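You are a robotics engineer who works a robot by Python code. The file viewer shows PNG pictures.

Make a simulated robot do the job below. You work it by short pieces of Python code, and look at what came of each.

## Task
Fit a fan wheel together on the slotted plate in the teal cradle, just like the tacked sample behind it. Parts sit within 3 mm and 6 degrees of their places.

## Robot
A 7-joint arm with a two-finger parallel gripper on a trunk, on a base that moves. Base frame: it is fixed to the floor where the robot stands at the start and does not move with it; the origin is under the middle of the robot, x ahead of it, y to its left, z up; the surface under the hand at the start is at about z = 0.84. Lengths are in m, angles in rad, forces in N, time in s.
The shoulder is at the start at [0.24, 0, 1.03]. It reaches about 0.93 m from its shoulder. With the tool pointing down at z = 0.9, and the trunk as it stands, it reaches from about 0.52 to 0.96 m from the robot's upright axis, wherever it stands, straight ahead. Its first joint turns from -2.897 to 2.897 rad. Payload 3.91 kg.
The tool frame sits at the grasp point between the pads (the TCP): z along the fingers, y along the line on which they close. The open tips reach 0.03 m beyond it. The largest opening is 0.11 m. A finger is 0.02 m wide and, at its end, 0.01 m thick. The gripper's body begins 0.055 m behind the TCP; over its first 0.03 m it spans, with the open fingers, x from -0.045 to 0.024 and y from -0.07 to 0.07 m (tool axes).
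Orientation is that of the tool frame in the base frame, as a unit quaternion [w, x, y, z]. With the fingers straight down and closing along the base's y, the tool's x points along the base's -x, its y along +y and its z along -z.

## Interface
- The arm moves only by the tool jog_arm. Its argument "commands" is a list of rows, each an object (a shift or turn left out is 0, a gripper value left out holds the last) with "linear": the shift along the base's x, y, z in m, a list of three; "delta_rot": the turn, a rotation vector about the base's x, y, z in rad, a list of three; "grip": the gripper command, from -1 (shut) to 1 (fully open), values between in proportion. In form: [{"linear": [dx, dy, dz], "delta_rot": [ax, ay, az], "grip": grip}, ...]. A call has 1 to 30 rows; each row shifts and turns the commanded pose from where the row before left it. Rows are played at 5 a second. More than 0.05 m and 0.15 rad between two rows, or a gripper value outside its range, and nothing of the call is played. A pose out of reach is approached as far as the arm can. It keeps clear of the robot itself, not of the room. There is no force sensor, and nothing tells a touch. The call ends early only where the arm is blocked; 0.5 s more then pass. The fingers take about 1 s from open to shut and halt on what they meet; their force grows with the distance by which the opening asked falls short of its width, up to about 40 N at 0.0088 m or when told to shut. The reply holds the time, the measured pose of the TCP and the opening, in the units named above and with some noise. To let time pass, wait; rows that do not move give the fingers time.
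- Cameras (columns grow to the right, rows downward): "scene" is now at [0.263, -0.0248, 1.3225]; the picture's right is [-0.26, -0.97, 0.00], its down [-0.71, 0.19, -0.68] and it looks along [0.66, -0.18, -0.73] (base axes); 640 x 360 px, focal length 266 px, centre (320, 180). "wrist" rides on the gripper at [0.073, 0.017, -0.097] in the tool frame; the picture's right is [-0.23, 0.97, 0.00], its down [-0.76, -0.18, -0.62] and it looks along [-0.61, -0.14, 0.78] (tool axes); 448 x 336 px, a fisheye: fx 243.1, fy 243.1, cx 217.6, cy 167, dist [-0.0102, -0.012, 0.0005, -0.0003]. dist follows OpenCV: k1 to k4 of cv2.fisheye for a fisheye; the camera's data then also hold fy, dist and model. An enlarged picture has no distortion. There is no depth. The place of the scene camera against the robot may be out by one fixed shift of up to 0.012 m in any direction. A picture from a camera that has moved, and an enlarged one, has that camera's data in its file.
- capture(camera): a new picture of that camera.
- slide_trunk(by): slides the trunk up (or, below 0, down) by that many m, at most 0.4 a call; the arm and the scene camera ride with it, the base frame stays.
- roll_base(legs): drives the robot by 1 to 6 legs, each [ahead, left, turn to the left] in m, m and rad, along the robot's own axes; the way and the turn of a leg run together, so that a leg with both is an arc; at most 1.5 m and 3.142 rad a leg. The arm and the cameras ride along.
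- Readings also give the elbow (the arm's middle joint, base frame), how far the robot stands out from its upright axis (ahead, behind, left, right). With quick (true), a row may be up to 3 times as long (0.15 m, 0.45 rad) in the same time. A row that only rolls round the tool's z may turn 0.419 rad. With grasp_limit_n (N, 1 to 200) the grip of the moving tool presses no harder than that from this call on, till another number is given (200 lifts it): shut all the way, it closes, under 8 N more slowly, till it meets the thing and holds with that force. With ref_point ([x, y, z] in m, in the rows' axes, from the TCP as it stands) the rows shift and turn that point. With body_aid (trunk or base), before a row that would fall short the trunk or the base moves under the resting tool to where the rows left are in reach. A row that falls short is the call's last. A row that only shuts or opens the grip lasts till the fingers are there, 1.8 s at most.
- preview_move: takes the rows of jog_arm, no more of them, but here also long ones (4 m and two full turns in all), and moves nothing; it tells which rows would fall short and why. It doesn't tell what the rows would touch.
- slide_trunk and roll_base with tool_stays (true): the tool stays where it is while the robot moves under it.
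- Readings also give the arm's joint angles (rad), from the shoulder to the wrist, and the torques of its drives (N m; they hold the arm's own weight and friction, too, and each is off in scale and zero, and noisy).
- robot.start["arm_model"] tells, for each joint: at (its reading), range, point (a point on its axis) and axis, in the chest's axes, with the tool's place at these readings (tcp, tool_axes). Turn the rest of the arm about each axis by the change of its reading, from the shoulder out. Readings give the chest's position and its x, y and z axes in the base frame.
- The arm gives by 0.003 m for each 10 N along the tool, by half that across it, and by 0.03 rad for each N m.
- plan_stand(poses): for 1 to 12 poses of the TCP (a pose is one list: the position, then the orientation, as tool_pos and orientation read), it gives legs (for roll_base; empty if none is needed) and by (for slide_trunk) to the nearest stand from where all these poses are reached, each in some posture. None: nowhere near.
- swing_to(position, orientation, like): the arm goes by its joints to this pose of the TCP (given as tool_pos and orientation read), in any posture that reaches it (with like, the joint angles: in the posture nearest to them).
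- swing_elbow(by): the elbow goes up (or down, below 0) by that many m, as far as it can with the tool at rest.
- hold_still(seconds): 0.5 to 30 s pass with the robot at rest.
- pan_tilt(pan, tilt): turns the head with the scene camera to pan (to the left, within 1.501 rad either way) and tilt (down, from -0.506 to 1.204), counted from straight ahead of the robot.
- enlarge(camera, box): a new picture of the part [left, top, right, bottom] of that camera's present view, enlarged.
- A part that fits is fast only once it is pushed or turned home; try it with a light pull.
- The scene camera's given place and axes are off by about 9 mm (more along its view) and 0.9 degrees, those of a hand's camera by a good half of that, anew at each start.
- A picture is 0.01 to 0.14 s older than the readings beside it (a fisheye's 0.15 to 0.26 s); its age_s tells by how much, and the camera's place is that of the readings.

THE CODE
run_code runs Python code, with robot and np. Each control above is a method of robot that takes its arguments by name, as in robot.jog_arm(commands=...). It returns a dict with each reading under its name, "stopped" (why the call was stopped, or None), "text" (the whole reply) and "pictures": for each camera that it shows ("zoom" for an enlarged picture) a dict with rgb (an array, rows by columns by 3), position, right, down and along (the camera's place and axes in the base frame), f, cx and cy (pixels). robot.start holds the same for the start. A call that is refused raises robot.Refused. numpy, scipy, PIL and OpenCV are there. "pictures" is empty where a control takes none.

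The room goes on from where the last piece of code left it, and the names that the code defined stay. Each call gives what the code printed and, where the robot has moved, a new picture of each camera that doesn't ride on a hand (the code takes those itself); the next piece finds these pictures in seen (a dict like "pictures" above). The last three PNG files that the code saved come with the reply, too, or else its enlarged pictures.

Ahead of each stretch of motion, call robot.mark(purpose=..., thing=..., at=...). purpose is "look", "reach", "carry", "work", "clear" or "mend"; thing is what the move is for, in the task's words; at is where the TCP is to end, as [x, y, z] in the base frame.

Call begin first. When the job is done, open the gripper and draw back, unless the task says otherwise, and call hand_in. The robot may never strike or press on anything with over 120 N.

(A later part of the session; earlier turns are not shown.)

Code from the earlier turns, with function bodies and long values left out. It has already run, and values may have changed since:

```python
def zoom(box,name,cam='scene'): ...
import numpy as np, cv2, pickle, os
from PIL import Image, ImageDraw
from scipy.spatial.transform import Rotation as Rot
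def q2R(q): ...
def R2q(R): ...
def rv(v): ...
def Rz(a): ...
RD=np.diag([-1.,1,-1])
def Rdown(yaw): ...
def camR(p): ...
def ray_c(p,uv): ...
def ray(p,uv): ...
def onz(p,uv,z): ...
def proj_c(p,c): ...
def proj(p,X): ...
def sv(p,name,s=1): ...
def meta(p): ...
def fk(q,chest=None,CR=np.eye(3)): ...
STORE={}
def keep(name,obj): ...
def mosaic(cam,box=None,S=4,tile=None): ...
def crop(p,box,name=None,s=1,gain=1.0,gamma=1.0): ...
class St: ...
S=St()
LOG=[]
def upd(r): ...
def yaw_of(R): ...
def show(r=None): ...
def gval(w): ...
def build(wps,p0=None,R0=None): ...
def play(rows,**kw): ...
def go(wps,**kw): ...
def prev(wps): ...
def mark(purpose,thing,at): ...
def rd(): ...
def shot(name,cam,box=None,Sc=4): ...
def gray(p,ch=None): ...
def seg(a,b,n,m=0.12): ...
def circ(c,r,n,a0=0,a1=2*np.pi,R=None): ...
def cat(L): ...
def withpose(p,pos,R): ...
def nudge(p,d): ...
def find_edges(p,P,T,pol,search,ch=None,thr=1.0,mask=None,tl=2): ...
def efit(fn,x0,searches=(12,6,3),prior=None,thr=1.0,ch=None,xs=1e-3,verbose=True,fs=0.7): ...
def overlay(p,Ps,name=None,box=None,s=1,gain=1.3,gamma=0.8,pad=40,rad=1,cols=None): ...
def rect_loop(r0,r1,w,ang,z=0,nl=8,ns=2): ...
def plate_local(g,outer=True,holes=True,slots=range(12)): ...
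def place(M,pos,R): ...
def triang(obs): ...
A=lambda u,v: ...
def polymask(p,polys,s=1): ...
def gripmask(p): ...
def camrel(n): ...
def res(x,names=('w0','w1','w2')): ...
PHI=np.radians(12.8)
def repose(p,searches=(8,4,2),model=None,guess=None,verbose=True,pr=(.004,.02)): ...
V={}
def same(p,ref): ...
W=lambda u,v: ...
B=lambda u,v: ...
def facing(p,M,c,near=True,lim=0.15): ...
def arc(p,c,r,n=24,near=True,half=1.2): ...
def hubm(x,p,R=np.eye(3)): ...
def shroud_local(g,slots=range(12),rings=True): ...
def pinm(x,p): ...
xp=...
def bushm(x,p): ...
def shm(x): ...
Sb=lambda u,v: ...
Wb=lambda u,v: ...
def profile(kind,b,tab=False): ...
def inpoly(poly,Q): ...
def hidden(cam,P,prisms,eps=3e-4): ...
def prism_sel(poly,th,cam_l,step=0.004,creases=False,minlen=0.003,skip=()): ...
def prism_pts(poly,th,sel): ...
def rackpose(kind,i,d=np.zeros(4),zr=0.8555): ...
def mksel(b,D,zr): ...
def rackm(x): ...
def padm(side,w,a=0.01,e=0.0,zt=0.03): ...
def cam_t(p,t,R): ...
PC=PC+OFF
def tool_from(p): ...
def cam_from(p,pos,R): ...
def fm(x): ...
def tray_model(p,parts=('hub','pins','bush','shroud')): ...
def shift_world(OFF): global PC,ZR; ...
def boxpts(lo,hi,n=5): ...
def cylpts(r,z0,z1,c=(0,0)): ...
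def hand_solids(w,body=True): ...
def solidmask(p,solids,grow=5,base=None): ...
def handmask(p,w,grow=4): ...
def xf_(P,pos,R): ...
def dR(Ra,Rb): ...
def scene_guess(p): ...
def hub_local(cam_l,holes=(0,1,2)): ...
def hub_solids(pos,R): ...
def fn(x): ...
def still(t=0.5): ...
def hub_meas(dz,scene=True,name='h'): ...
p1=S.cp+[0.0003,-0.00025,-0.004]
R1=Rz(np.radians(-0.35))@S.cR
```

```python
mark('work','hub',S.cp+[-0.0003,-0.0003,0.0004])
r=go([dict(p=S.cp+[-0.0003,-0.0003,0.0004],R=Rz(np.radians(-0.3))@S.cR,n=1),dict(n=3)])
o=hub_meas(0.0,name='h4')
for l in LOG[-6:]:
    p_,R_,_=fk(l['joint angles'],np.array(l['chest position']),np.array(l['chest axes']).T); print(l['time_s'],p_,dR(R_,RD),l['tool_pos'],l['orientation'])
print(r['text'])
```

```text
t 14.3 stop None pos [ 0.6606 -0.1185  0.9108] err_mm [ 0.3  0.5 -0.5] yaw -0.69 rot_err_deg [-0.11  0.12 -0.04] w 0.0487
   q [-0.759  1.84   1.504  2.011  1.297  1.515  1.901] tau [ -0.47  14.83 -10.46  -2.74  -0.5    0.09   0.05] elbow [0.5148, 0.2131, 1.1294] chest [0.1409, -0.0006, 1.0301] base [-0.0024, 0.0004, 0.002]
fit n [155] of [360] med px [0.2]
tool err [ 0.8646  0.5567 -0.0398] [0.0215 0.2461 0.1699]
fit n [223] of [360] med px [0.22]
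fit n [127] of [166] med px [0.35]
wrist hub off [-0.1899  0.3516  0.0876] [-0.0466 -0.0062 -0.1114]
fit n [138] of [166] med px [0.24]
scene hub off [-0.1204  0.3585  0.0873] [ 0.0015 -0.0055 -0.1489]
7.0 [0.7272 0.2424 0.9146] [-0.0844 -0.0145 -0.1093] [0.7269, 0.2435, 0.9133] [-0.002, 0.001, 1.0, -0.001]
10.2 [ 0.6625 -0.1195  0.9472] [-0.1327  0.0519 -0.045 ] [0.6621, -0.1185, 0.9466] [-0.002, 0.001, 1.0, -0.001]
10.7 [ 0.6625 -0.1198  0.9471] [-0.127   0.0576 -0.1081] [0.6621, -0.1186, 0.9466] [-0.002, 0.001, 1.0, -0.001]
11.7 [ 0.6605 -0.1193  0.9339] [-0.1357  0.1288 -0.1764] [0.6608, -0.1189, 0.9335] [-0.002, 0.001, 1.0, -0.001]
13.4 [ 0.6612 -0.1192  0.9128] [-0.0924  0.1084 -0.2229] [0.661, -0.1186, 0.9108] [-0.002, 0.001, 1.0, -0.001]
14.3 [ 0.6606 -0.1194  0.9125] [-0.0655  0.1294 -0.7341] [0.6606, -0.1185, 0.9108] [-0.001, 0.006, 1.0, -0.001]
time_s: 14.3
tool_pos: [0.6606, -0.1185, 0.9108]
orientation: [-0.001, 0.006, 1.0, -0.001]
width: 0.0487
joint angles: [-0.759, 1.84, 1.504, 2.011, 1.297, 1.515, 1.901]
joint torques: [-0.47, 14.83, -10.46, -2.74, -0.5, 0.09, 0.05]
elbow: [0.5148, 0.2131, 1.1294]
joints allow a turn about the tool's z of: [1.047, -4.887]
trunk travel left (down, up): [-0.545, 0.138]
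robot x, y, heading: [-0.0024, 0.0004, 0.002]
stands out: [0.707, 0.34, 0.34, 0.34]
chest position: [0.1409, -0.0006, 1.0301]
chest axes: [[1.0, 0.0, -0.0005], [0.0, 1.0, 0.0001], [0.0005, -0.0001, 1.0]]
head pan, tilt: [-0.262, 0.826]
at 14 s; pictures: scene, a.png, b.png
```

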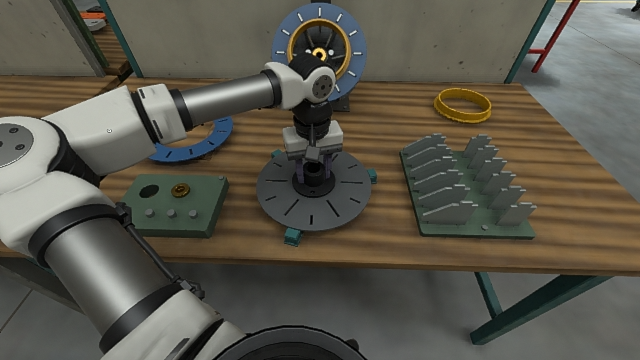

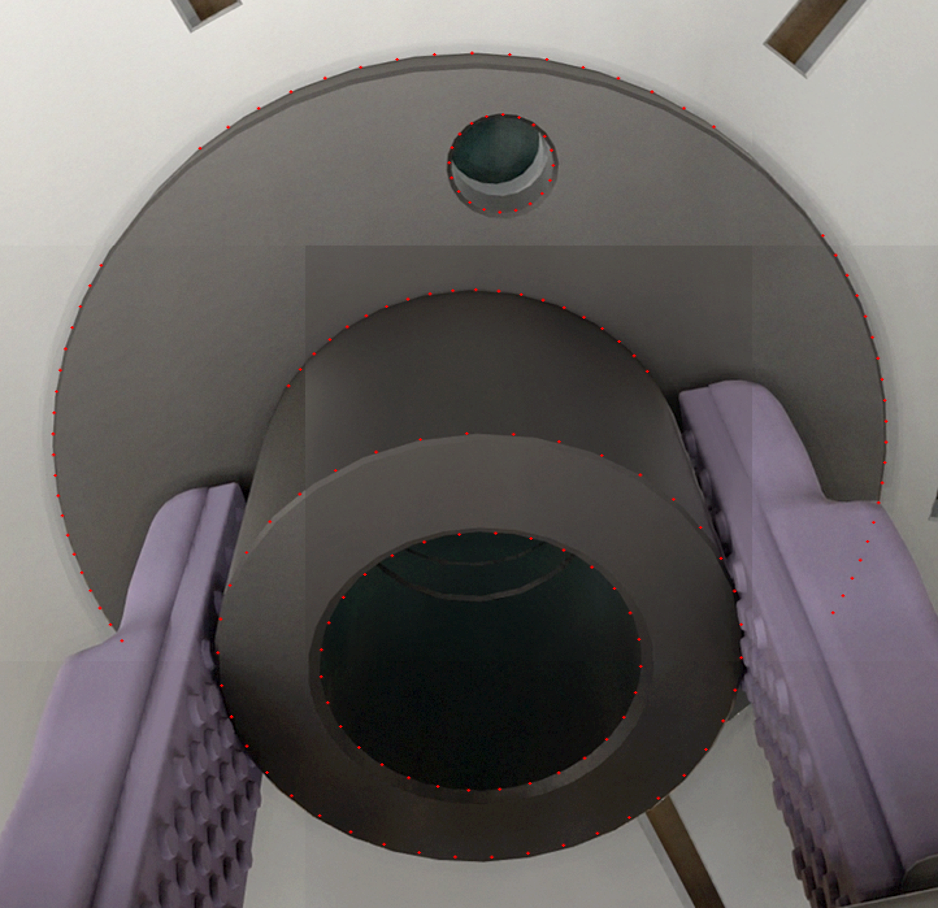

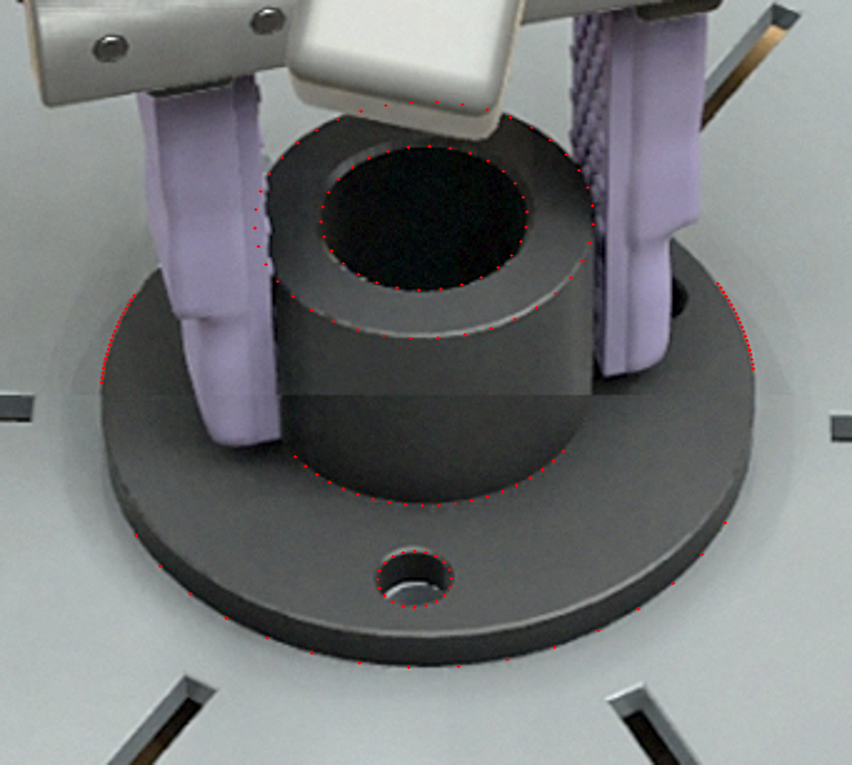

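```python
lib7=r'''
def swoop(p1,yaw1,zc,up=0.03,down=0.01,w=None,wat=0.0,v0=0.012,v1=0.012,vmax=0.047,R1=None,settle=3,acc=0.014,p0=None,R0=None,via=None):
    """rise straight by up, arc over at height zc, come straight down the last 'down'; turn in between. yaw1 in degrees, unwrapped"""
    p0=S.cp.copy() if p0 is None else np.array(p0,float); R0=S.cR.copy() if R0 is None else R0; p1=np.array(p1,float)
    a=p0+[0,0,up]; d=p1+[0,0,down]; b=np.r_[p0[:2],max(zc,a[2])]; c=np.r_[p1[:2],max(zc,d[2])]
    L=np.linalg.norm(c-b); u=(c-b)/max(L,1e-9); k0=min(L*.45,max(0.02,1.6*(b[2]-a[2]))); k1=min(L*.45,max(0.02,1.6*(c[2]-d[2])))
    t=np.linspace(0,1,40)[:,None]; bz=lambda A,B,C:(1-t)**2*A+2*t*(1-t)*B+t**2*C
    mid=[bz(a,b,b+u*k0),bz(c-u*k1,c,d)]
    if via is not None: mid.insert(1,bz(b+u*k0,np.array(via,float),c-u*k1))
    P=np.vstack([p0]+mid+[p1]); s=np.r_[0,np.cumsum(np.linalg.norm(np.diff(P,axis=0),axis=1))]; tot=s[-1]
    y0=S.yaw if R0 is None or np.allclose(R0,S.cR) else np.degrees(yaw_of(R0)); dy=np.radians(yaw1-y0)
    Rend=R1 if R1 is not None else Rdown(np.radians(yaw1)); tilt=Rot.from_matrix(Rend@(Rz(dy)@R0).T).as_rotvec()
    sa,sb=up,tot-down
    vr=0.142*(sb-sa)/max(abs(dy)+np.linalg.norm(tilt),1e-9)
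    ss=np.linspace(0,tot,2000); v=np.minimum(vmax,np.minimum(np.sqrt(v0**2+2*acc*ss),np.sqrt(v1**2+2*acc*(tot-ss))))
    v=np.where((ss>sa-0.0)&(ss<sb+0.0),np.minimum(v,vr),v)
    T=np.r_[0,np.cumsum(np.diff(ss)/(0.5*(v[1:]+v[:-1])))]; n=int(np.ceil(T[-1])); sk=np.interp(np.linspace(0,T[-1],n+1),T,ss)
    rows=[]; pp,RR=p0,R0
    for x in sk[1:]:
        p=np.array([np.interp(x,s,P[:,i]) for i in range(3)]); f=np.clip((x-sa)/(sb-sa),0,1); R=rv(tilt*f)@Rz(dy*f)@R0
        row={'linear':[float(z) for z in p-pp],'delta_rot':[float(z) for z in Rot.from_matrix(R@RR.T).as_rotvec()]}
        if w is not None and x>=sa+wat*(sb-sa): row['grip']=gval(w)
        rows.append(row); pp,RR=p,R
    rows+=[{'linear':[0,0,0]} for _ in range(settle)]
    return rows
def play(rows,**kw):
    n=int(np.ceil(len(rows)/30)); k=30
    for i in range(0,len(rows),k):
        part=rows[i:i+k]
        r=robot.jog_arm(commands=part,**kw)
        for row in part:
            S.cp=S.cp+np.array(row.get('linear',[0,0,0])); a=row.get('delta_rot',[0,0,0]); S.cR=rv(a)@S.cR
            y=np.degrees(yaw_of(S.cR)); S.yaw=y+360*round((S.yaw-y)/360)
        upd(r)
        if r.get('stopped'):
            print('STOPPED',r['text']); S.stopped=True; show(r); raise RuntimeError('stopped')
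    show(r); return r
def chk(rows):
    rr=[r for r in rows if any(r.get('linear',[0])) or any(r.get('delta_rot',[0]))]
    rr=[{k:v for k,v in r.items() if k!='grip'} for r in rr]
    while len(rr)>30:
        out=[]
        for i in range(0,len(rr),2):
            g=rr[i:i+2]; R=np.eye(3)
            for x in g: R=rv(x.get('delta_rot',[0,0,0]))@R
            out.append({'linear':[float(z) for z in np.sum([x['linear'] for x in g],0)],'delta_rot':[float(z) for z in Rot.from_matrix(R).as_rotvec()]})
        rr=out
    t=robot.preview_move(commands=rr)['text']; print(len(rows),'rows:',t); return 'every row is in reach' in t
def grip(w): return [{'grip':gval(w)}]
'''
open('lib7.py','w').write(lib7); exec(lib7)
S.yaw=np.degrees(yaw_of(S.cR))
HUBP=np.r_[PC[0]-0.00015,PC[1]+0.00035,PC[2]]; HUBY=PHI+np.radians(-0.12)
ZT=xp[6]-0.012; print('tray',ZT,xp)
PINS=[np.array([xp[2*k],xp[2*k+1]]) for k in range(3)]
mark('clear','hub',S.cp+[0,0,0.04])
play(grip(0.066))
mark('reach','pin',np.r_[PINS[2],ZT+0.032])
rows=swoop(np.r_[PINS[2],ZT+0.052],-5,0.975,up=0.04,down=0.008,w=0.03,wat=0.15)
if chk(rows): play(rows)
m=shot('p1','wrist',[60,0,400,240],5); sv(m,'a.png',0.8)
```

```text
tray 0.8709846551673823 [0.6567 0.2289 0.6434 0.1859 0.6301 0.1428 0.883  0.007  0.871  0.0081]
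t 15.1 stop None pos [ 0.6606 -0.1185  0.9109] err_mm [ 0.3  0.5 -0.4] yaw -0.69 rot_err_deg [-0.11  0.12 -0.04] w 0.0656
   q [-0.759  1.838  1.504  2.009  1.299  1.515  1.901] tau [-0.14 14.49 -8.73 -2.26 -0.12 -0.16 -0.02] elbow [0.5148, 0.2131, 1.1294] chest [0.1405, -0.0005, 1.0302] base [-0.0024, 0.0004, 0.002]
13 rows: every row is in reach
t 17.8 stop None pos [0.629  0.1421 0.9232] err_mm [-1.1 -0.7  0.2] yaw -4.81 rot_err_deg [0.01 0.23 0.19] w 0.0295
   q [-1.403  1.702  1.379  2.075  1.361  1.677  2.532] tau [ 0.32 14.43 -8.62 -1.75 -0.2  -0.04 -0.07] elbow [0.3323, 0.3437, 1.0804] chest [0.1405, -0.0005, 1.0302] base [-0.0024, 0.0004, 0.002]
at 18 s; pictures: scene, a.png
```

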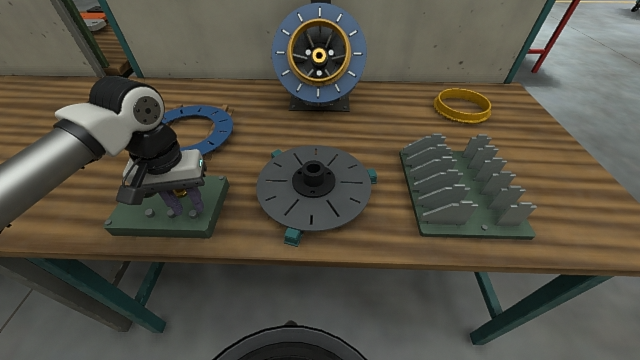

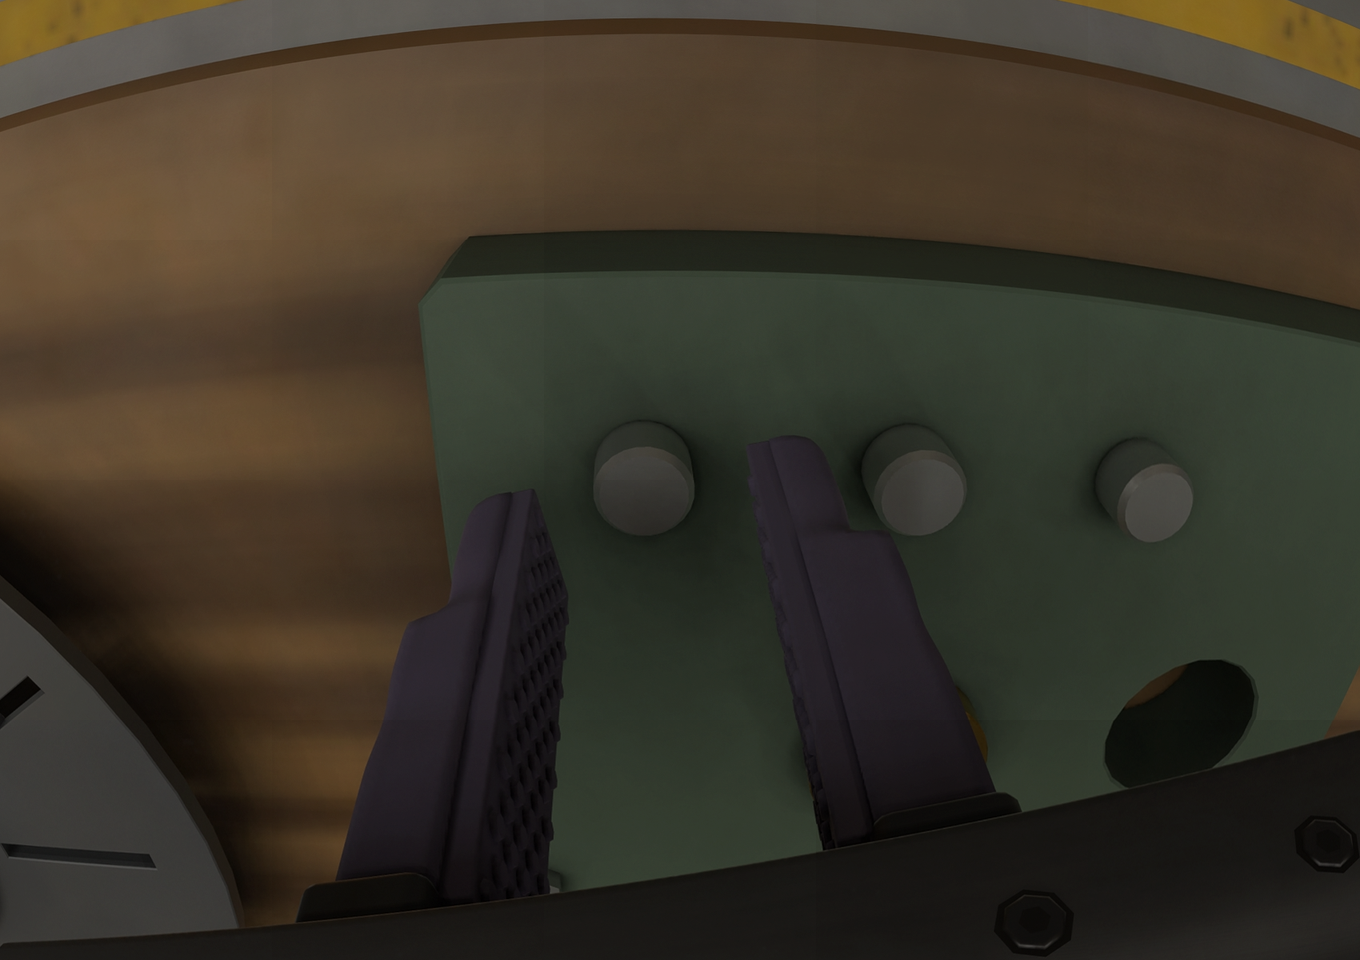

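```python
def pin_local(cam_l):
    p={'position':cam_l}
    return cat([circ([0,0,0.012],0.007,20)+(0,),arc(p,[0,0,0.0003],0.008,10,True,1.0)+(0,)])
def pins_world(q,ks):
    L=[place(pin_local(q['position']-np.r_[PINS[k],ZT]),np.r_[PINS[k],ZT],np.eye(3)) for k in ks]
    return tuple(np.concatenate([l[i] for l in L]) for i in range(3))
def locate(m,M,searches=(14,7,3,2),pr=(.002,.003),thr=.25,extra=(),name='a.png'):
    q=cam_from(m,S.cp,S.cR); q['mask']=solidmask(q,list(extra),base=handmask(q,S.w))
    MM=M(q) if callable(M) else M
    def mv(x): return cam_from(q,S.cp+x[:3],rv(x[3:])@S.cR)
    x=efit(lambda x:[(mv(x),)+MM],np.zeros(6),searches,prior=lambda x:x/np.r_[[pr[0]]*3,[pr[1]]*3],thr=thr)
    print('tool err mm',x[:3]*1e3,'deg',np.degrees(x[3:])); q=mv(x)
    if name: overlay(q,MM[0][efit.E[0][2]],name,s=None,gain=2.2)
    return q,x
q,x=locate(m,lambda q:pins_world(q,(0,1,2)))
def scene_shot(name,box=[250,125,385,240],solids=()):
    s=scene_guess(shot(name,'scene',box,6)); s['mask']=solidmask(s,list(solids)); s=repose(s,(8,4,2),pr=(.001,.003)); V[name]=s; return s
s=scene_shot('s6',solids=hub_solids(HUBP,Rz(HUBY)))
M=hub_local(Rz(PHI).T@(s['position']-PC),(1,2))
fn=lambda x:[(s,)+place(M,PC+[x[0],x[1],0],Rz(PHI+x[2]))+(dict(mask=np.ones_like(s['mask'])),)]
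xx=efit(fn,np.zeros(3),(4,3,2),thr=.2); print(xx[:2]*1e3,np.degrees(xx[2])); overlay(s,fn(xx)[0][1],'b.png',s=3,gain=2.2)
```

```text
fit n [81] of [90] med px [0.45]
tool err mm [-0.3937  1.2564 -0.7284] deg [-0.0068 -0.1184  0.1722]
fit n [295] of [360] med px [0.21]
fit n [185] of [186] med px [0.26]
[0.0026 0.3419] -0.27647789127820616
at 18 s; pictures: a.png, b.png
```

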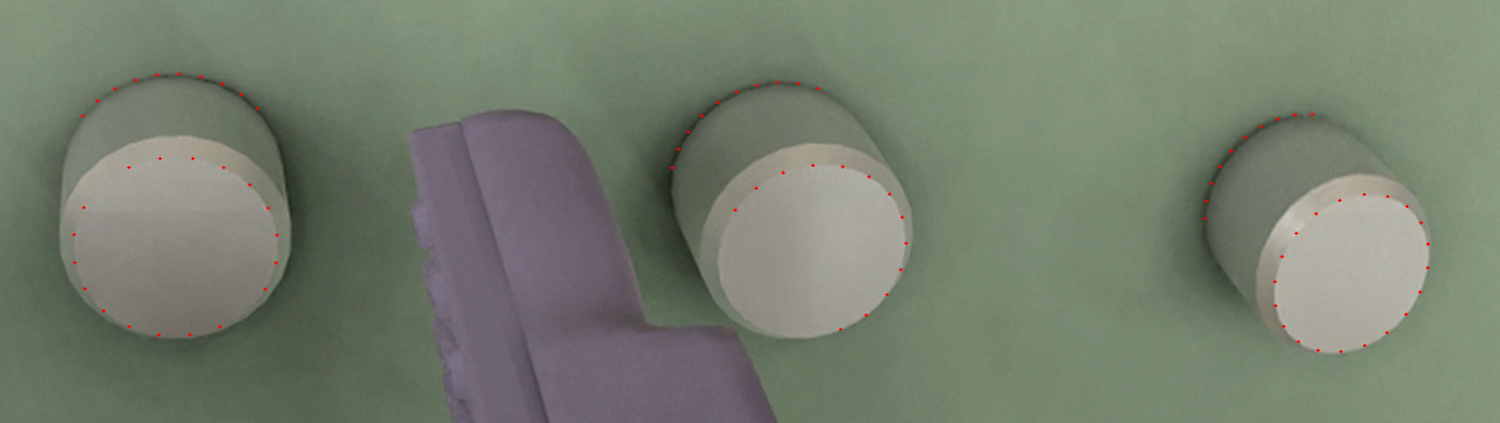

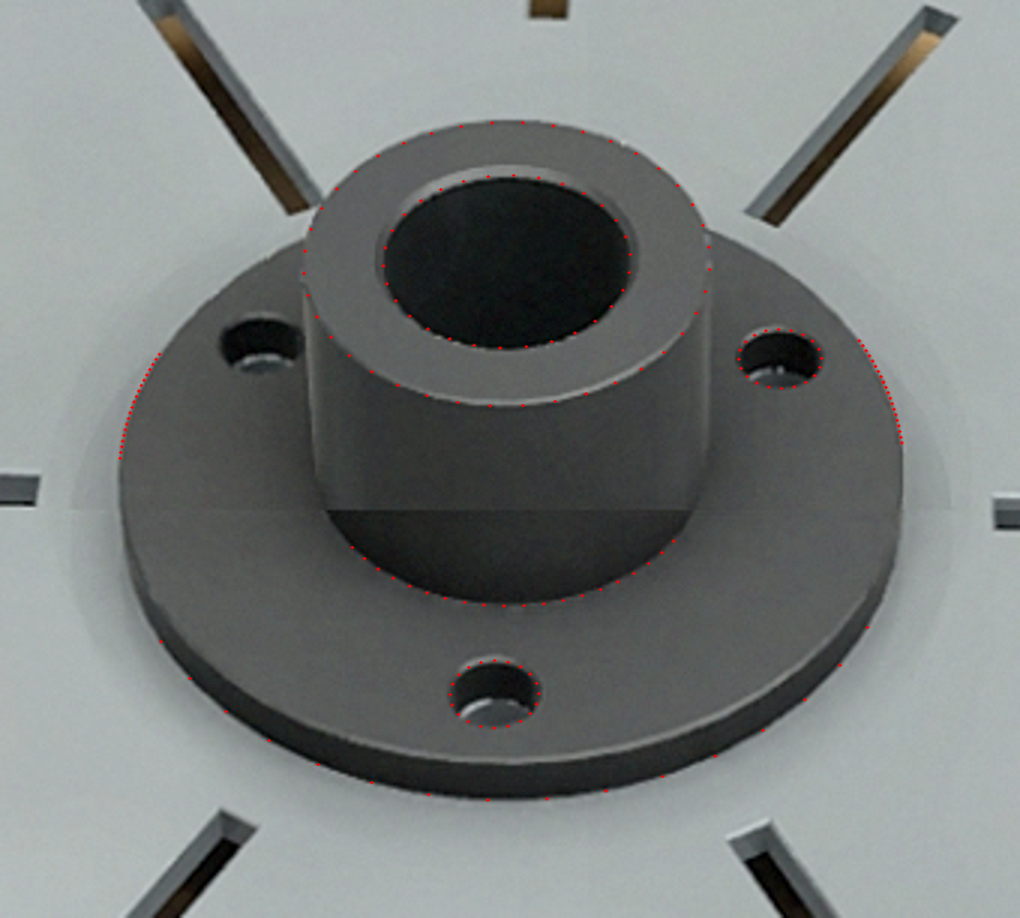

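```python
HUBP=PC+[-0.00005,0.00034,0]; HUBY=PHI+np.radians(-0.22); ZF=PC[2]+0.008
def hole(k,f=0.5):
    a=np.pi/6+k*2*np.pi/3
    h=HUBP+Rz(HUBY+a)@[0.03915,0,0]; p=PC+Rz(PHI+a)@[0.03915,0,0]
    return np.r_[(h*f+p*(1-f))[:2],ZF]
tgt=np.r_[PINS[2],ZT+0.032]-x[:3]
mark('reach','pin',tgt)
r=go([dict(p=tgt+[0,0,0.008],n=1),dict(p=tgt,n=1),dict(w=0.0,n=1)])
mark('carry','pin',hole(1)+[0,0,0.032])
rows=swoop(hole(1)+[-0.0008,0,0.032+0.034],-10,0.985,up=0.035,down=0.012,v0=0.008)
if chk(rows): play(rows)
m=shot('p2','wrist',[20,0,448,240],4); sv(m,'a.png',0.9)
m=shot('s7','scene',[250,125,385,240],6); crop(m,[200,100,600,500],'b.png',2.5,gain=1.8)
```

```text
t 19.3 stop None pos [0.63   0.1423 0.904 ] err_mm [-0.5  0.7  0.3] yaw -4.93 rot_err_deg [0.12 0.22 0.07] w 0.0145
   q [-1.403  1.695  1.421  2.087  1.388  1.642  2.527] tau [ 0.38 13.51 -8.48 -1.79 -0.26 -0.11  0.01] elbow [0.3321, 0.3471, 1.0782] chest [0.14, -0.0009, 1.029] base [-0.0024, 0.0004, 0.002]
13 rows: every row is in reach
t 22.0 stop None pos [ 0.6235 -0.1078  0.9413] err_mm [ 0.2 -0.9 -1.1] yaw -10.21 rot_err_deg [-0.01 -0.11 -0.21] w 0.0145
   q [-0.84   1.871  1.405  2.119  1.23   1.552  2.016] tau [-0.09 13.08 -8.51 -3.37 -0.2  -0.09  0.01] elbow [0.492, 0.2302, 1.1427] chest [0.1409, 0.0011, 1.0308] base [-0.0024, 0.0004, 0.002]
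at 22 s; pictures: scene, a.png, b.png
```

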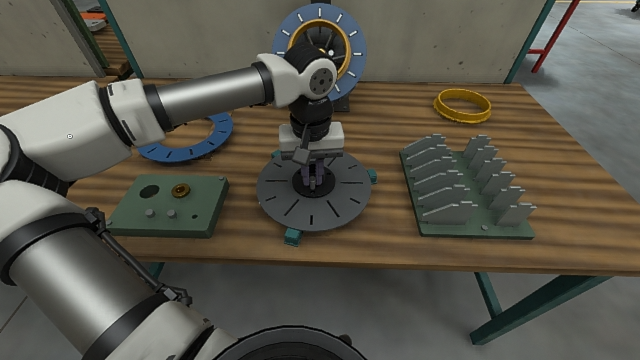

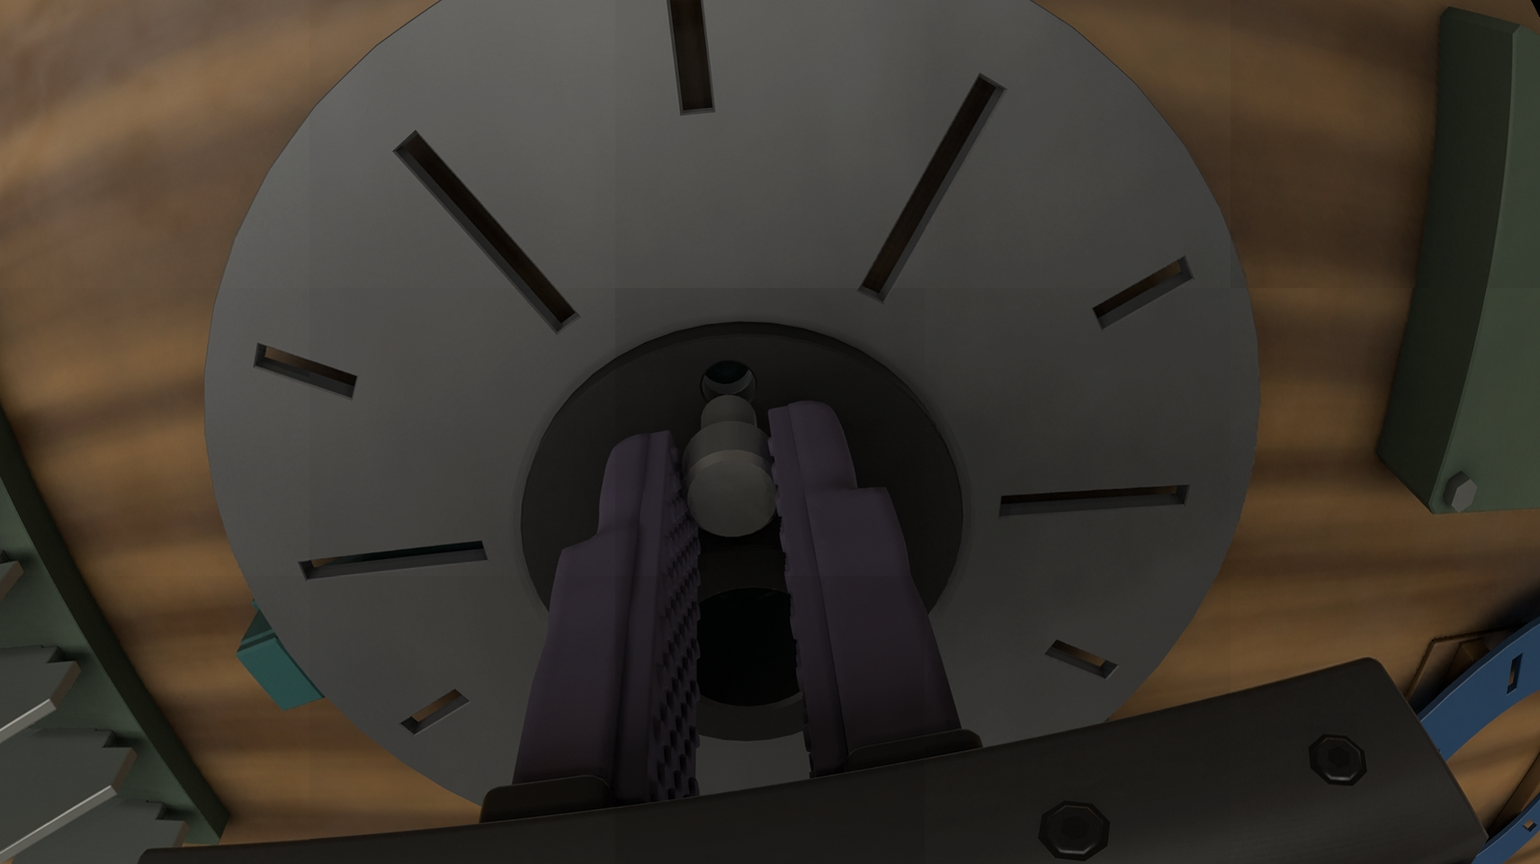

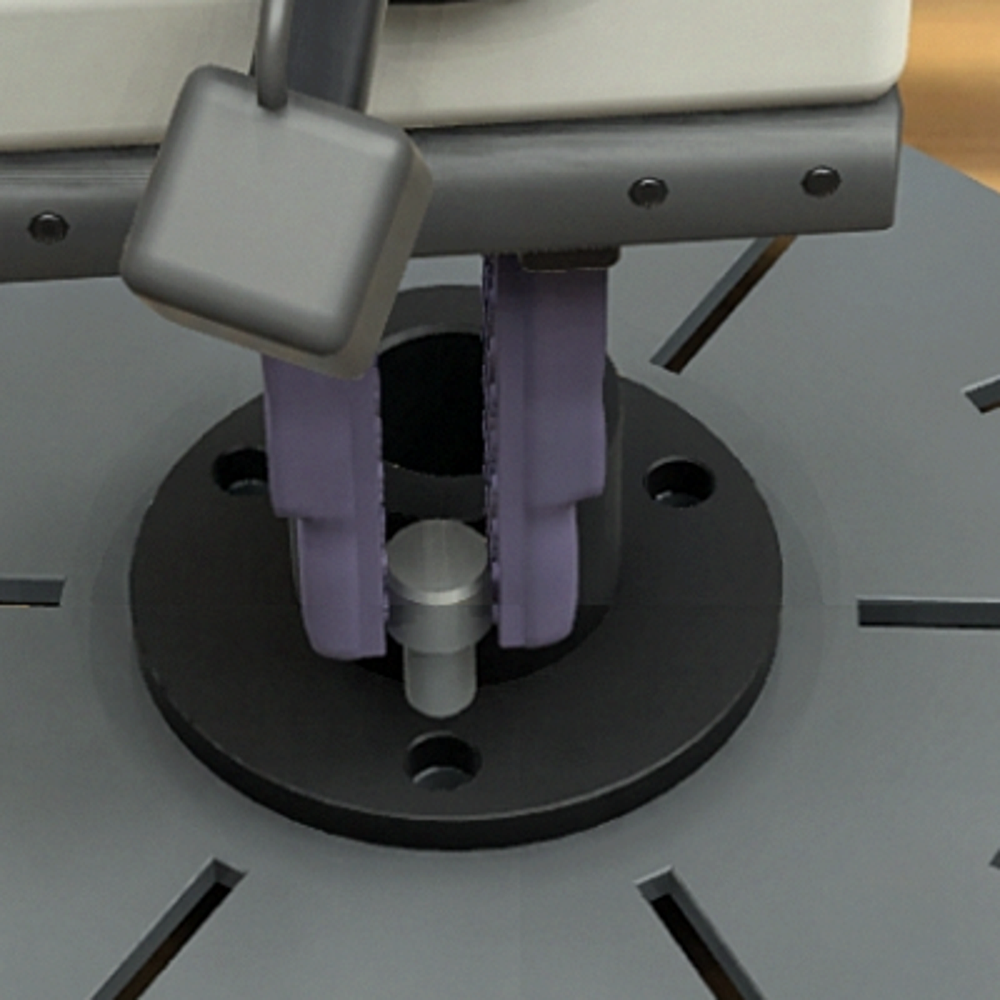

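```python
def sides(cam_l,r,z0,z1,n=6):
    d=np.hypot(*cam_l[:2]); a0=np.arctan2(cam_l[1],cam_l[0]); a=np.arccos(min(.999,r/d))
    return [seg([r*np.cos(a0+s*a),r*np.sin(a0+s*a),z0],[r*np.cos(a0+s*a),r*np.sin(a0+s*a),z1],n,.05)+(0,) for s in (-1,1)]
PIN=dict(L=0.02,r=0.0048)
def pinfull(cam_l,L=None,r=None):
    L=L or PIN['L']; r=r or PIN['r']; p={'position':cam_l}
    el=np.hypot(*cam_l[:2])/cam_l[2]; zs=-min(L*0.8,np.sqrt(0.008**2-r**2)/el+0.001)
    return cat([arc(p,[0,0,0.012],0.007,12,False,1.1)+(0,),arc(p,[0,0,0.011],0.008,12,True,1.2)+(0,),arc(p,[0,0,0],0.008,12,True,1.1)+(0,),arc(p,[0,0,-L],r,12,True,1.2)+(0,)]+sides(cam_l,r,zs,-L))
CAMBOX=boxpts([0.055,-0.012,-0.135],[0.11,0.04,-0.085])
def plate_cams(name,solids,scene=True,sbox=[250,125,385,240],wbox=[20,0,448,240],Sw=4):
    w=shot(name+'w','wrist',wbox,Sw); q=cam_from(w,S.cp,S.cR); hm=handmask(q,S.w); q['mask']=solidmask(q,solids,base=hm)
    q=repose(q,(12,6,3,2)); pos,R=tool_from(q); print('tool err',(pos-S.cp)*1e3,dR(R,S.cR)); q['hm']=hm; V[name+'w']=q; S.tp,S.tR=pos,R
    out=[q]
    if scene:
        s=scene_guess(shot(name+'s','scene',sbox,6)); sh=solidmask(s,[xf_(P,pos,R) for P in hand_solids(S.w)+[CAMBOX,boxpts([-.045,-.07,-.2],[.045,.07,-.085])]],grow=2)
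        s['mask']=solidmask(s,solids,base=sh); s=repose(s,(8,4,2),pr=(.001,.003)); s['hm']=sh; V[name+'s']=s; out.append(s)
    return out
cams=plate_cams('p3',hub_solids(HUBP,Rz(HUBY)))
p0=S.tp+S.tR@[0,0,0.032]
def fn(x): return [(p,)+place(pinfull(p['position']-p0,x[5],x[6]),p0+x[:3],rv([x[3],x[4],0]))+(dict(mask=p['hm']),) for p in cams]
x=efit(fn,[0,0,0,0,0,0.019,0.0048],(8,5,3,2),thr=.2,prior=lambda x:np.r_[x[:3]/.002,x[3:5]/.02]); print(x[:3]*1e3,np.degrees(x[3:5]),x[5:],efit.sd)
M=fn(x); a=overlay(cams[0],M[0][1],s=4,gain=2.2); b=overlay(cams[1],M[1][1],s=6,gain=2.2); Image.fromarray(a).save('a.png'); Image.fromarray(b).save('b.png')
tip=p0+x[:3]+rv([x[3],x[4],0])@[0,0,-x[5]]; print('tip-hole',(tip-hole(1))*1e3,'head',(p0+x[:3]-hole(1))*1e3)
```

```text
fit n [202] of [360] med px [0.18]
tool err [-0.1536 -0.0115 -0.4616] [ 0.1764 -0.0433  0.0504]
fit n [234] of [360] med px [0.22]
fit n [41, 32] of [60, 60] med px [0.38, 0.49]
[-0.241   0.2527  0.4232] [-0.4824 -1.8707] [0.0169 0.0052] [0.0002 0.0001 0.0004 0.0052 0.0075 0.0004 0.0001]
tip-hole [-0.618   0.1973 17.0496] head [-1.1704  0.3397 33.9617]
at 22 s; pictures: a.png, b.png
```

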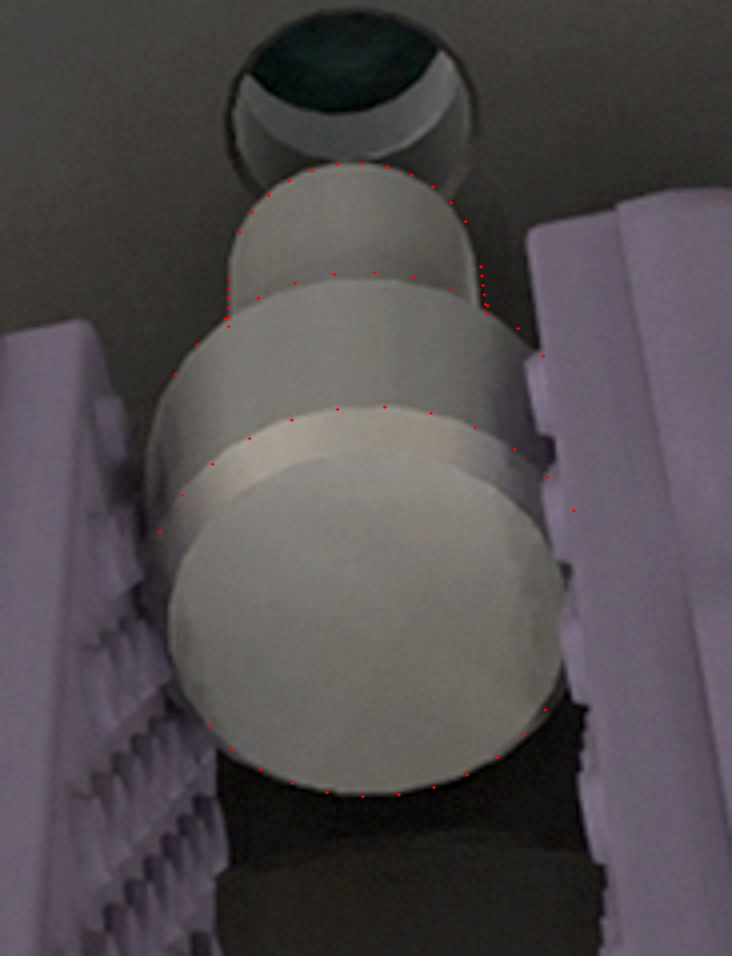

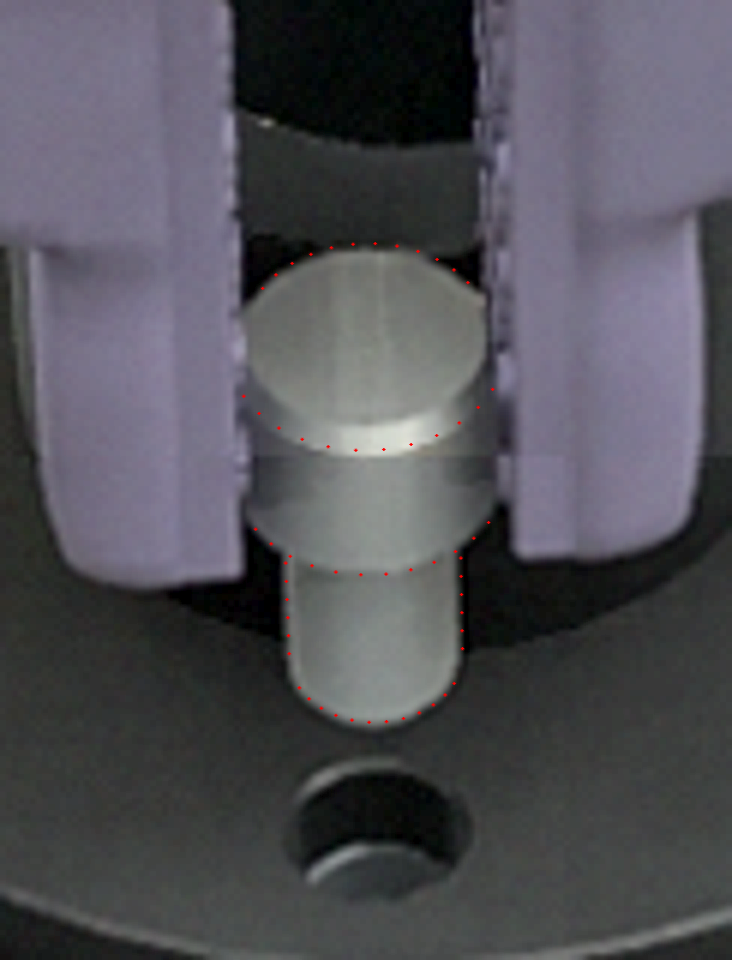

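```python
PH=np.array([0.007,0.012,0.008,0.011,0.008,0.0])
def pinhead(cam_l,h,full=True):
    p={'position':cam_l}
    return [arc(p,[0,0,h[1]],h[0],12,False,1.0)+(0,),arc(p,[0,0,h[1]],h[0],12,True,1.1)+(0,),arc(p,[0,0,h[3]],h[2],12,True,1.1)+(0,),arc(p,[0,0,h[5]],h[4],12,True,1.0)+(0,)]
qq=cam_from(STORE['p1'],STORE['p1']['cp'],STORE['p1']['cR']); qq['mask']=handmask(qq,0.0295)
def fn(x):
    h=PH+np.r_[x[0],0,x[1],x[2],x[1],x[3]]; q_=cam_from(qq,qq['cp']+x[4:7],rv(x[7:10])@qq['cR']); out=[]
    for p in (q_,V['w3'],V['w2b']):
        L=[place(cat(pinhead(p['position']-np.r_[c,ZT],h)),np.r_[c,ZT],np.eye(3)) for c in PINS]
        out.append((p,)+tuple(np.concatenate([l[i] for l in L]) for i in range(3)))
    return out
x=efit(fn,np.r_[0,0,0,0,-.0004,.00126,-.0007,0,0,0],(4,3,2),thr=.2,prior=lambda x:x[7:]/.003); print(x*1e3,efit.sd*1e3); overlay(fn(x)[0][0],fn(x)[0][1],'a.png',s=None,gain=2.2)
PH=PH+np.r_[x[0],0,x[1],x[2],x[1],x[3]]
def pinfull(cam_l,L=None,r=None):
    L=L or PIN['L']; r=r or PIN['r']; p={'position':cam_l}
    el=np.hypot(*cam_l[:2])/cam_l[2]; zs=-min(L*0.8,np.sqrt(0.008**2-r**2)/el+0.001)
    return cat(pinhead(cam_l,PH)+[arc(p,[0,0,-L],r,14,True,1.35)+(0,)]+sides(cam_l,r,zs,-L))
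hi=same(shot('p3h','wrist',[190,75,260,165],6),cams[0]); hi['hm']=handmask(hi,S.w+0.0022,grow=1)
for use in ([hi,cams[1]],[hi]):
    def fn(x): return [(p,)+place(pinfull(p['position']-p0,x[5],x[6]),p0+x[:3],rv([x[3],x[4],0]))+(dict(mask=p['hm']),) for p in use]
    x=efit(fn,[0,0,0,0,0,0.0175,0.005],(5,3,2),thr=.2,prior=lambda x:np.r_[x[:3]/.001,x[3:5]/.01]); print(x[:3]*1e3,np.degrees(x[3:5]),x[5:]*1e3,efit.sd*1e3)
    tip=p0+x[:3]+rv([x[3],x[4],0])@[0,0,-x[5]]; print('tip-hole',(tip-hole(1))*1e3,'head',(p0+x[:3]-hole(1))*1e3)
    if len(use)==2: M=fn(x); overlay(hi,[M[0][1],circ(hole(1,1),0.0052,30)[0],circ(hole(1,0)-[0,0,.008],0.0052,30)[0]],'b.png',s=3,gain=2.2); overlay(cams[1],M[1][1],'c.png',s=6,gain=2.2)
```

```text
fit n [132, 132, 136] of [144, 144, 144] med px [0.21, 0.41, 0.13]
[-0.0173  0.0103 -0.3019 -0.1474 -0.2857  1.2355 -0.7453  0.9748  1.709   2.6625] [0.0129 0.0295 0.0908 0.0937 0.1309 0.0996 0.1914 1.9983 2.5241 1.0558]
fit n [67, 36] of [74, 74] med px [0.17, 0.74]
[-0.3282  0.1456  0.1156] [-0.0325 -0.5935] [16.2045  5.0003] [0.1355 0.053  0.2518 2.0212 3.7762 0.2278 0.0326]
tip-hole [-1.0898  0.2234 17.4505] head [-1.2577  0.2326 33.6542]
fit n [69] of [74] med px [0.21]
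[ 0.4118 -0.1283 -0.8801] [-0.3574 -1.4505] [17.2561  5.0818] [0.2031 0.0771 0.3307 2.3316 4.9714 0.3571 0.038 ]
tip-hole [-0.0808 -0.1489 15.4082] head [-0.5176 -0.0413 32.6585]
at 22 s; pictures: a.png, b.png, c.png
```

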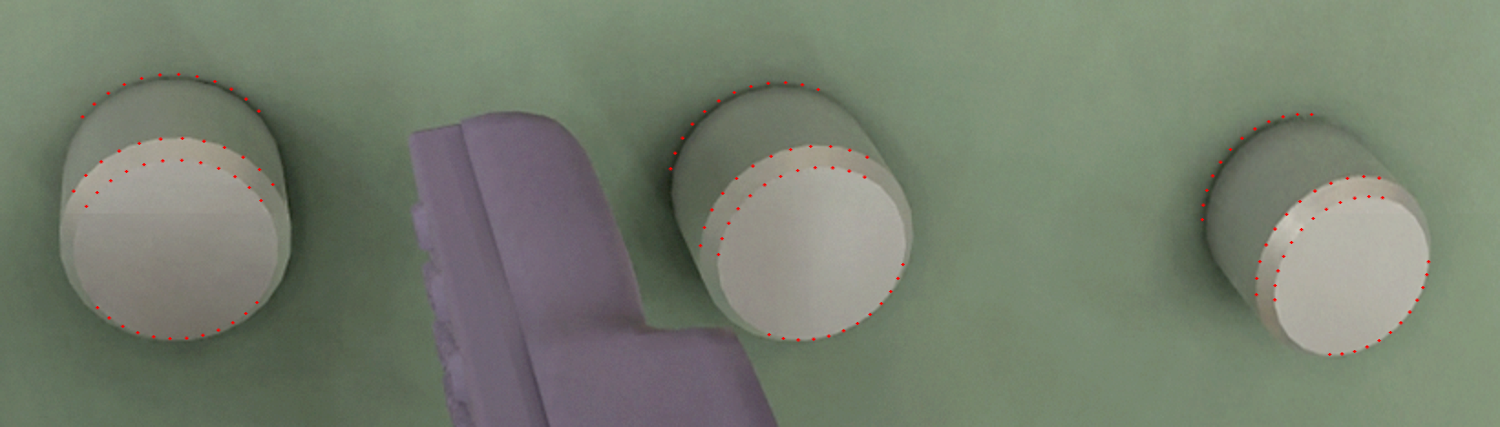

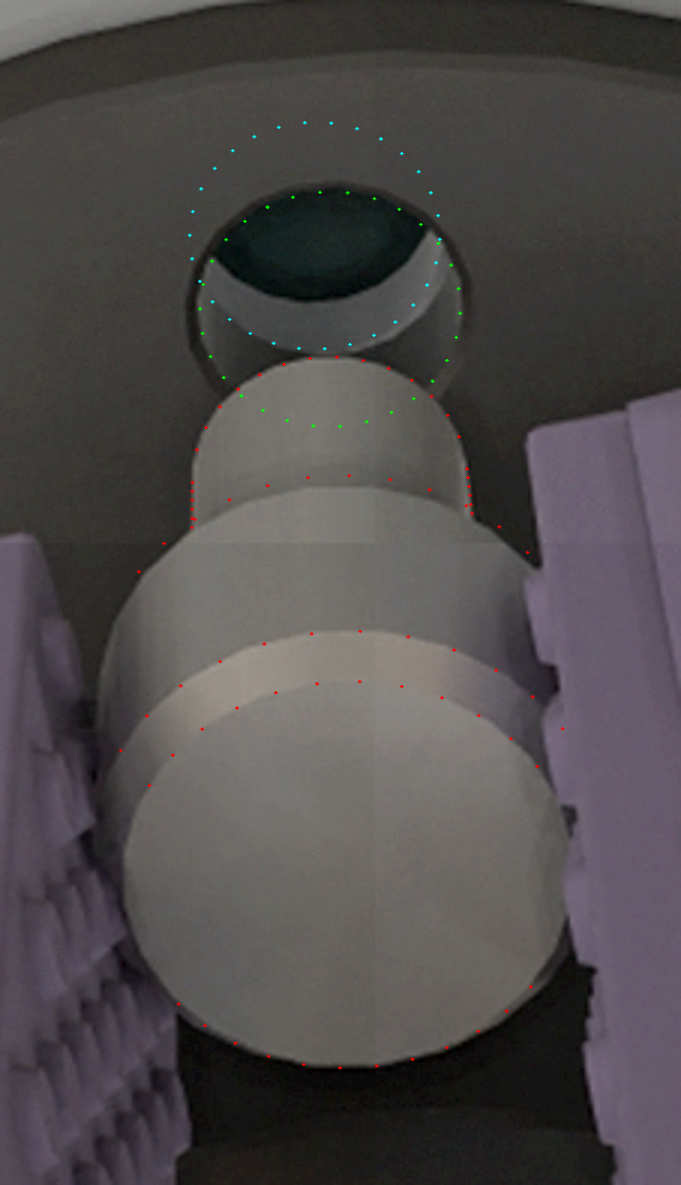

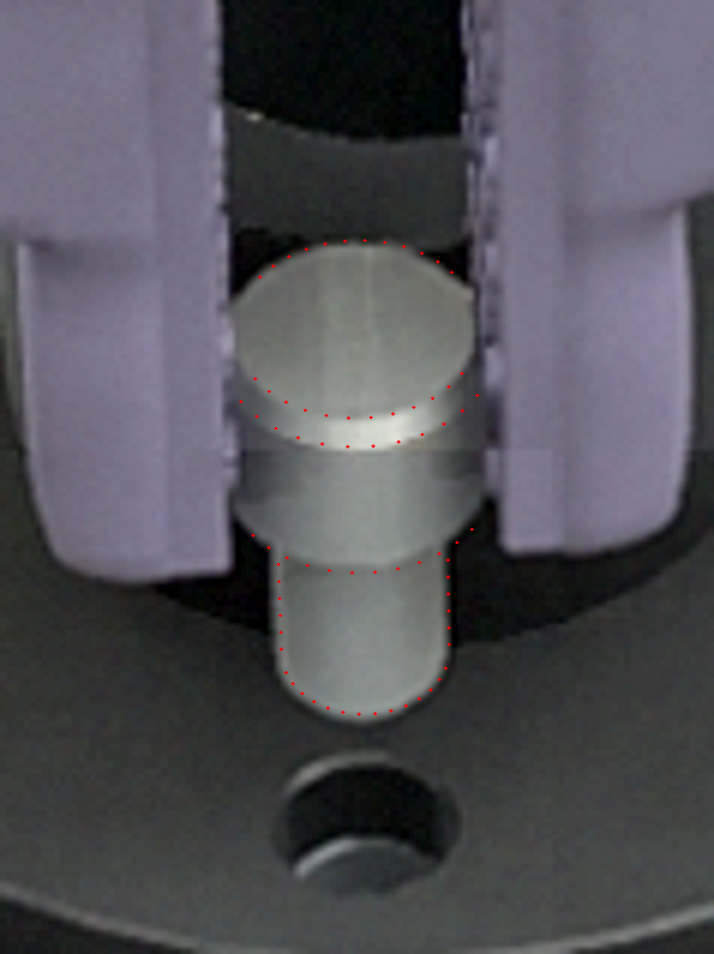

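```python
PH[5]=0.0007; PIN.update(L=0.0165,r=0.005)
def pin_meas(name,k,d0=np.zeros(3),extra=()):
    cams=plate_cams(name,hub_solids(HUBP,Rz(HUBY))+list(extra))
    hi=same(shot(name+'h','wrist',[190,75,260,165],6),cams[0]); hi['hm']=handmask(hi,S.w+0.0022,grow=1)
    p0=S.tp+S.tR@(np.array([0,0,0.032])+d0); use=[hi,cams[1]]
    def fn(x): return [(p,)+place(pinfull(p['position']-p0),p0+x[:3],rv([x[3],x[4],0]))+(dict(mask=p['hm']),) for p in use]
    x=efit(fn,np.zeros(5),(5,3,2),thr=.2,prior=lambda x:np.r_[x[:3]/.0005,x[3:5]/.006]); print('in hand',x[:3]*1e3,np.degrees(x[3:5]))
    tip=p0+x[:3]+rv([x[3],x[4],0])@[0,0,-PIN['L']]; print('tip-hole',(tip-hole(k))*1e3,'head',(p0+x[:3]-hole(k))*1e3)
    M=fn(x); overlay(hi,[M[0][1],circ(hole(k,1),0.0053,30)[0]],'a.png',box=[0,0,420,540],s=2,gain=2.2); overlay(cams[1],M[1][1],'b.png',s=4,gain=2.2,pad=70)
    return tip-hole(k),p0+x[:3]-hole(k)
r=go([dict(p=S.cp+[0.001,-0.0002,-0.0135],n=2),dict(n=3)])
tip,head=pin_meas('p4',1)
```

```text
t 23.1 stop None pos [ 0.624  -0.1063  0.9288] err_mm [-0.3  0.8 -0.1] yaw -10.21 rot_err_deg [-0.01 -0.11 -0.21] w 0.0145
   q [-0.836  1.855  1.433  2.129  1.258  1.534  2.011] tau [ 0.   12.87 -8.33 -3.04 -0.21 -0.05  0.  ] elbow [0.4948, 0.2323, 1.138] chest [0.1409, 0.0011, 1.0308] base [-0.0024, 0.0004, 0.002]
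fit n [194] of [360] med px [0.2]
tool err [-0.4689  0.1711 -0.5308] [ 0.1733 -0.0477  0.0629]
fit n [209] of [360] med px [0.23]
fit n [69, 23] of [74, 74] med px [0.2, 0.33]
in hand [-0.2001  0.0984 -0.0769] [-0.0943 -0.7452]
tip-hole [-0.2278  0.1392  3.3939] head [-0.4424  0.1663 19.8925]
at 23 s; pictures: scene, a.png, b.png
```

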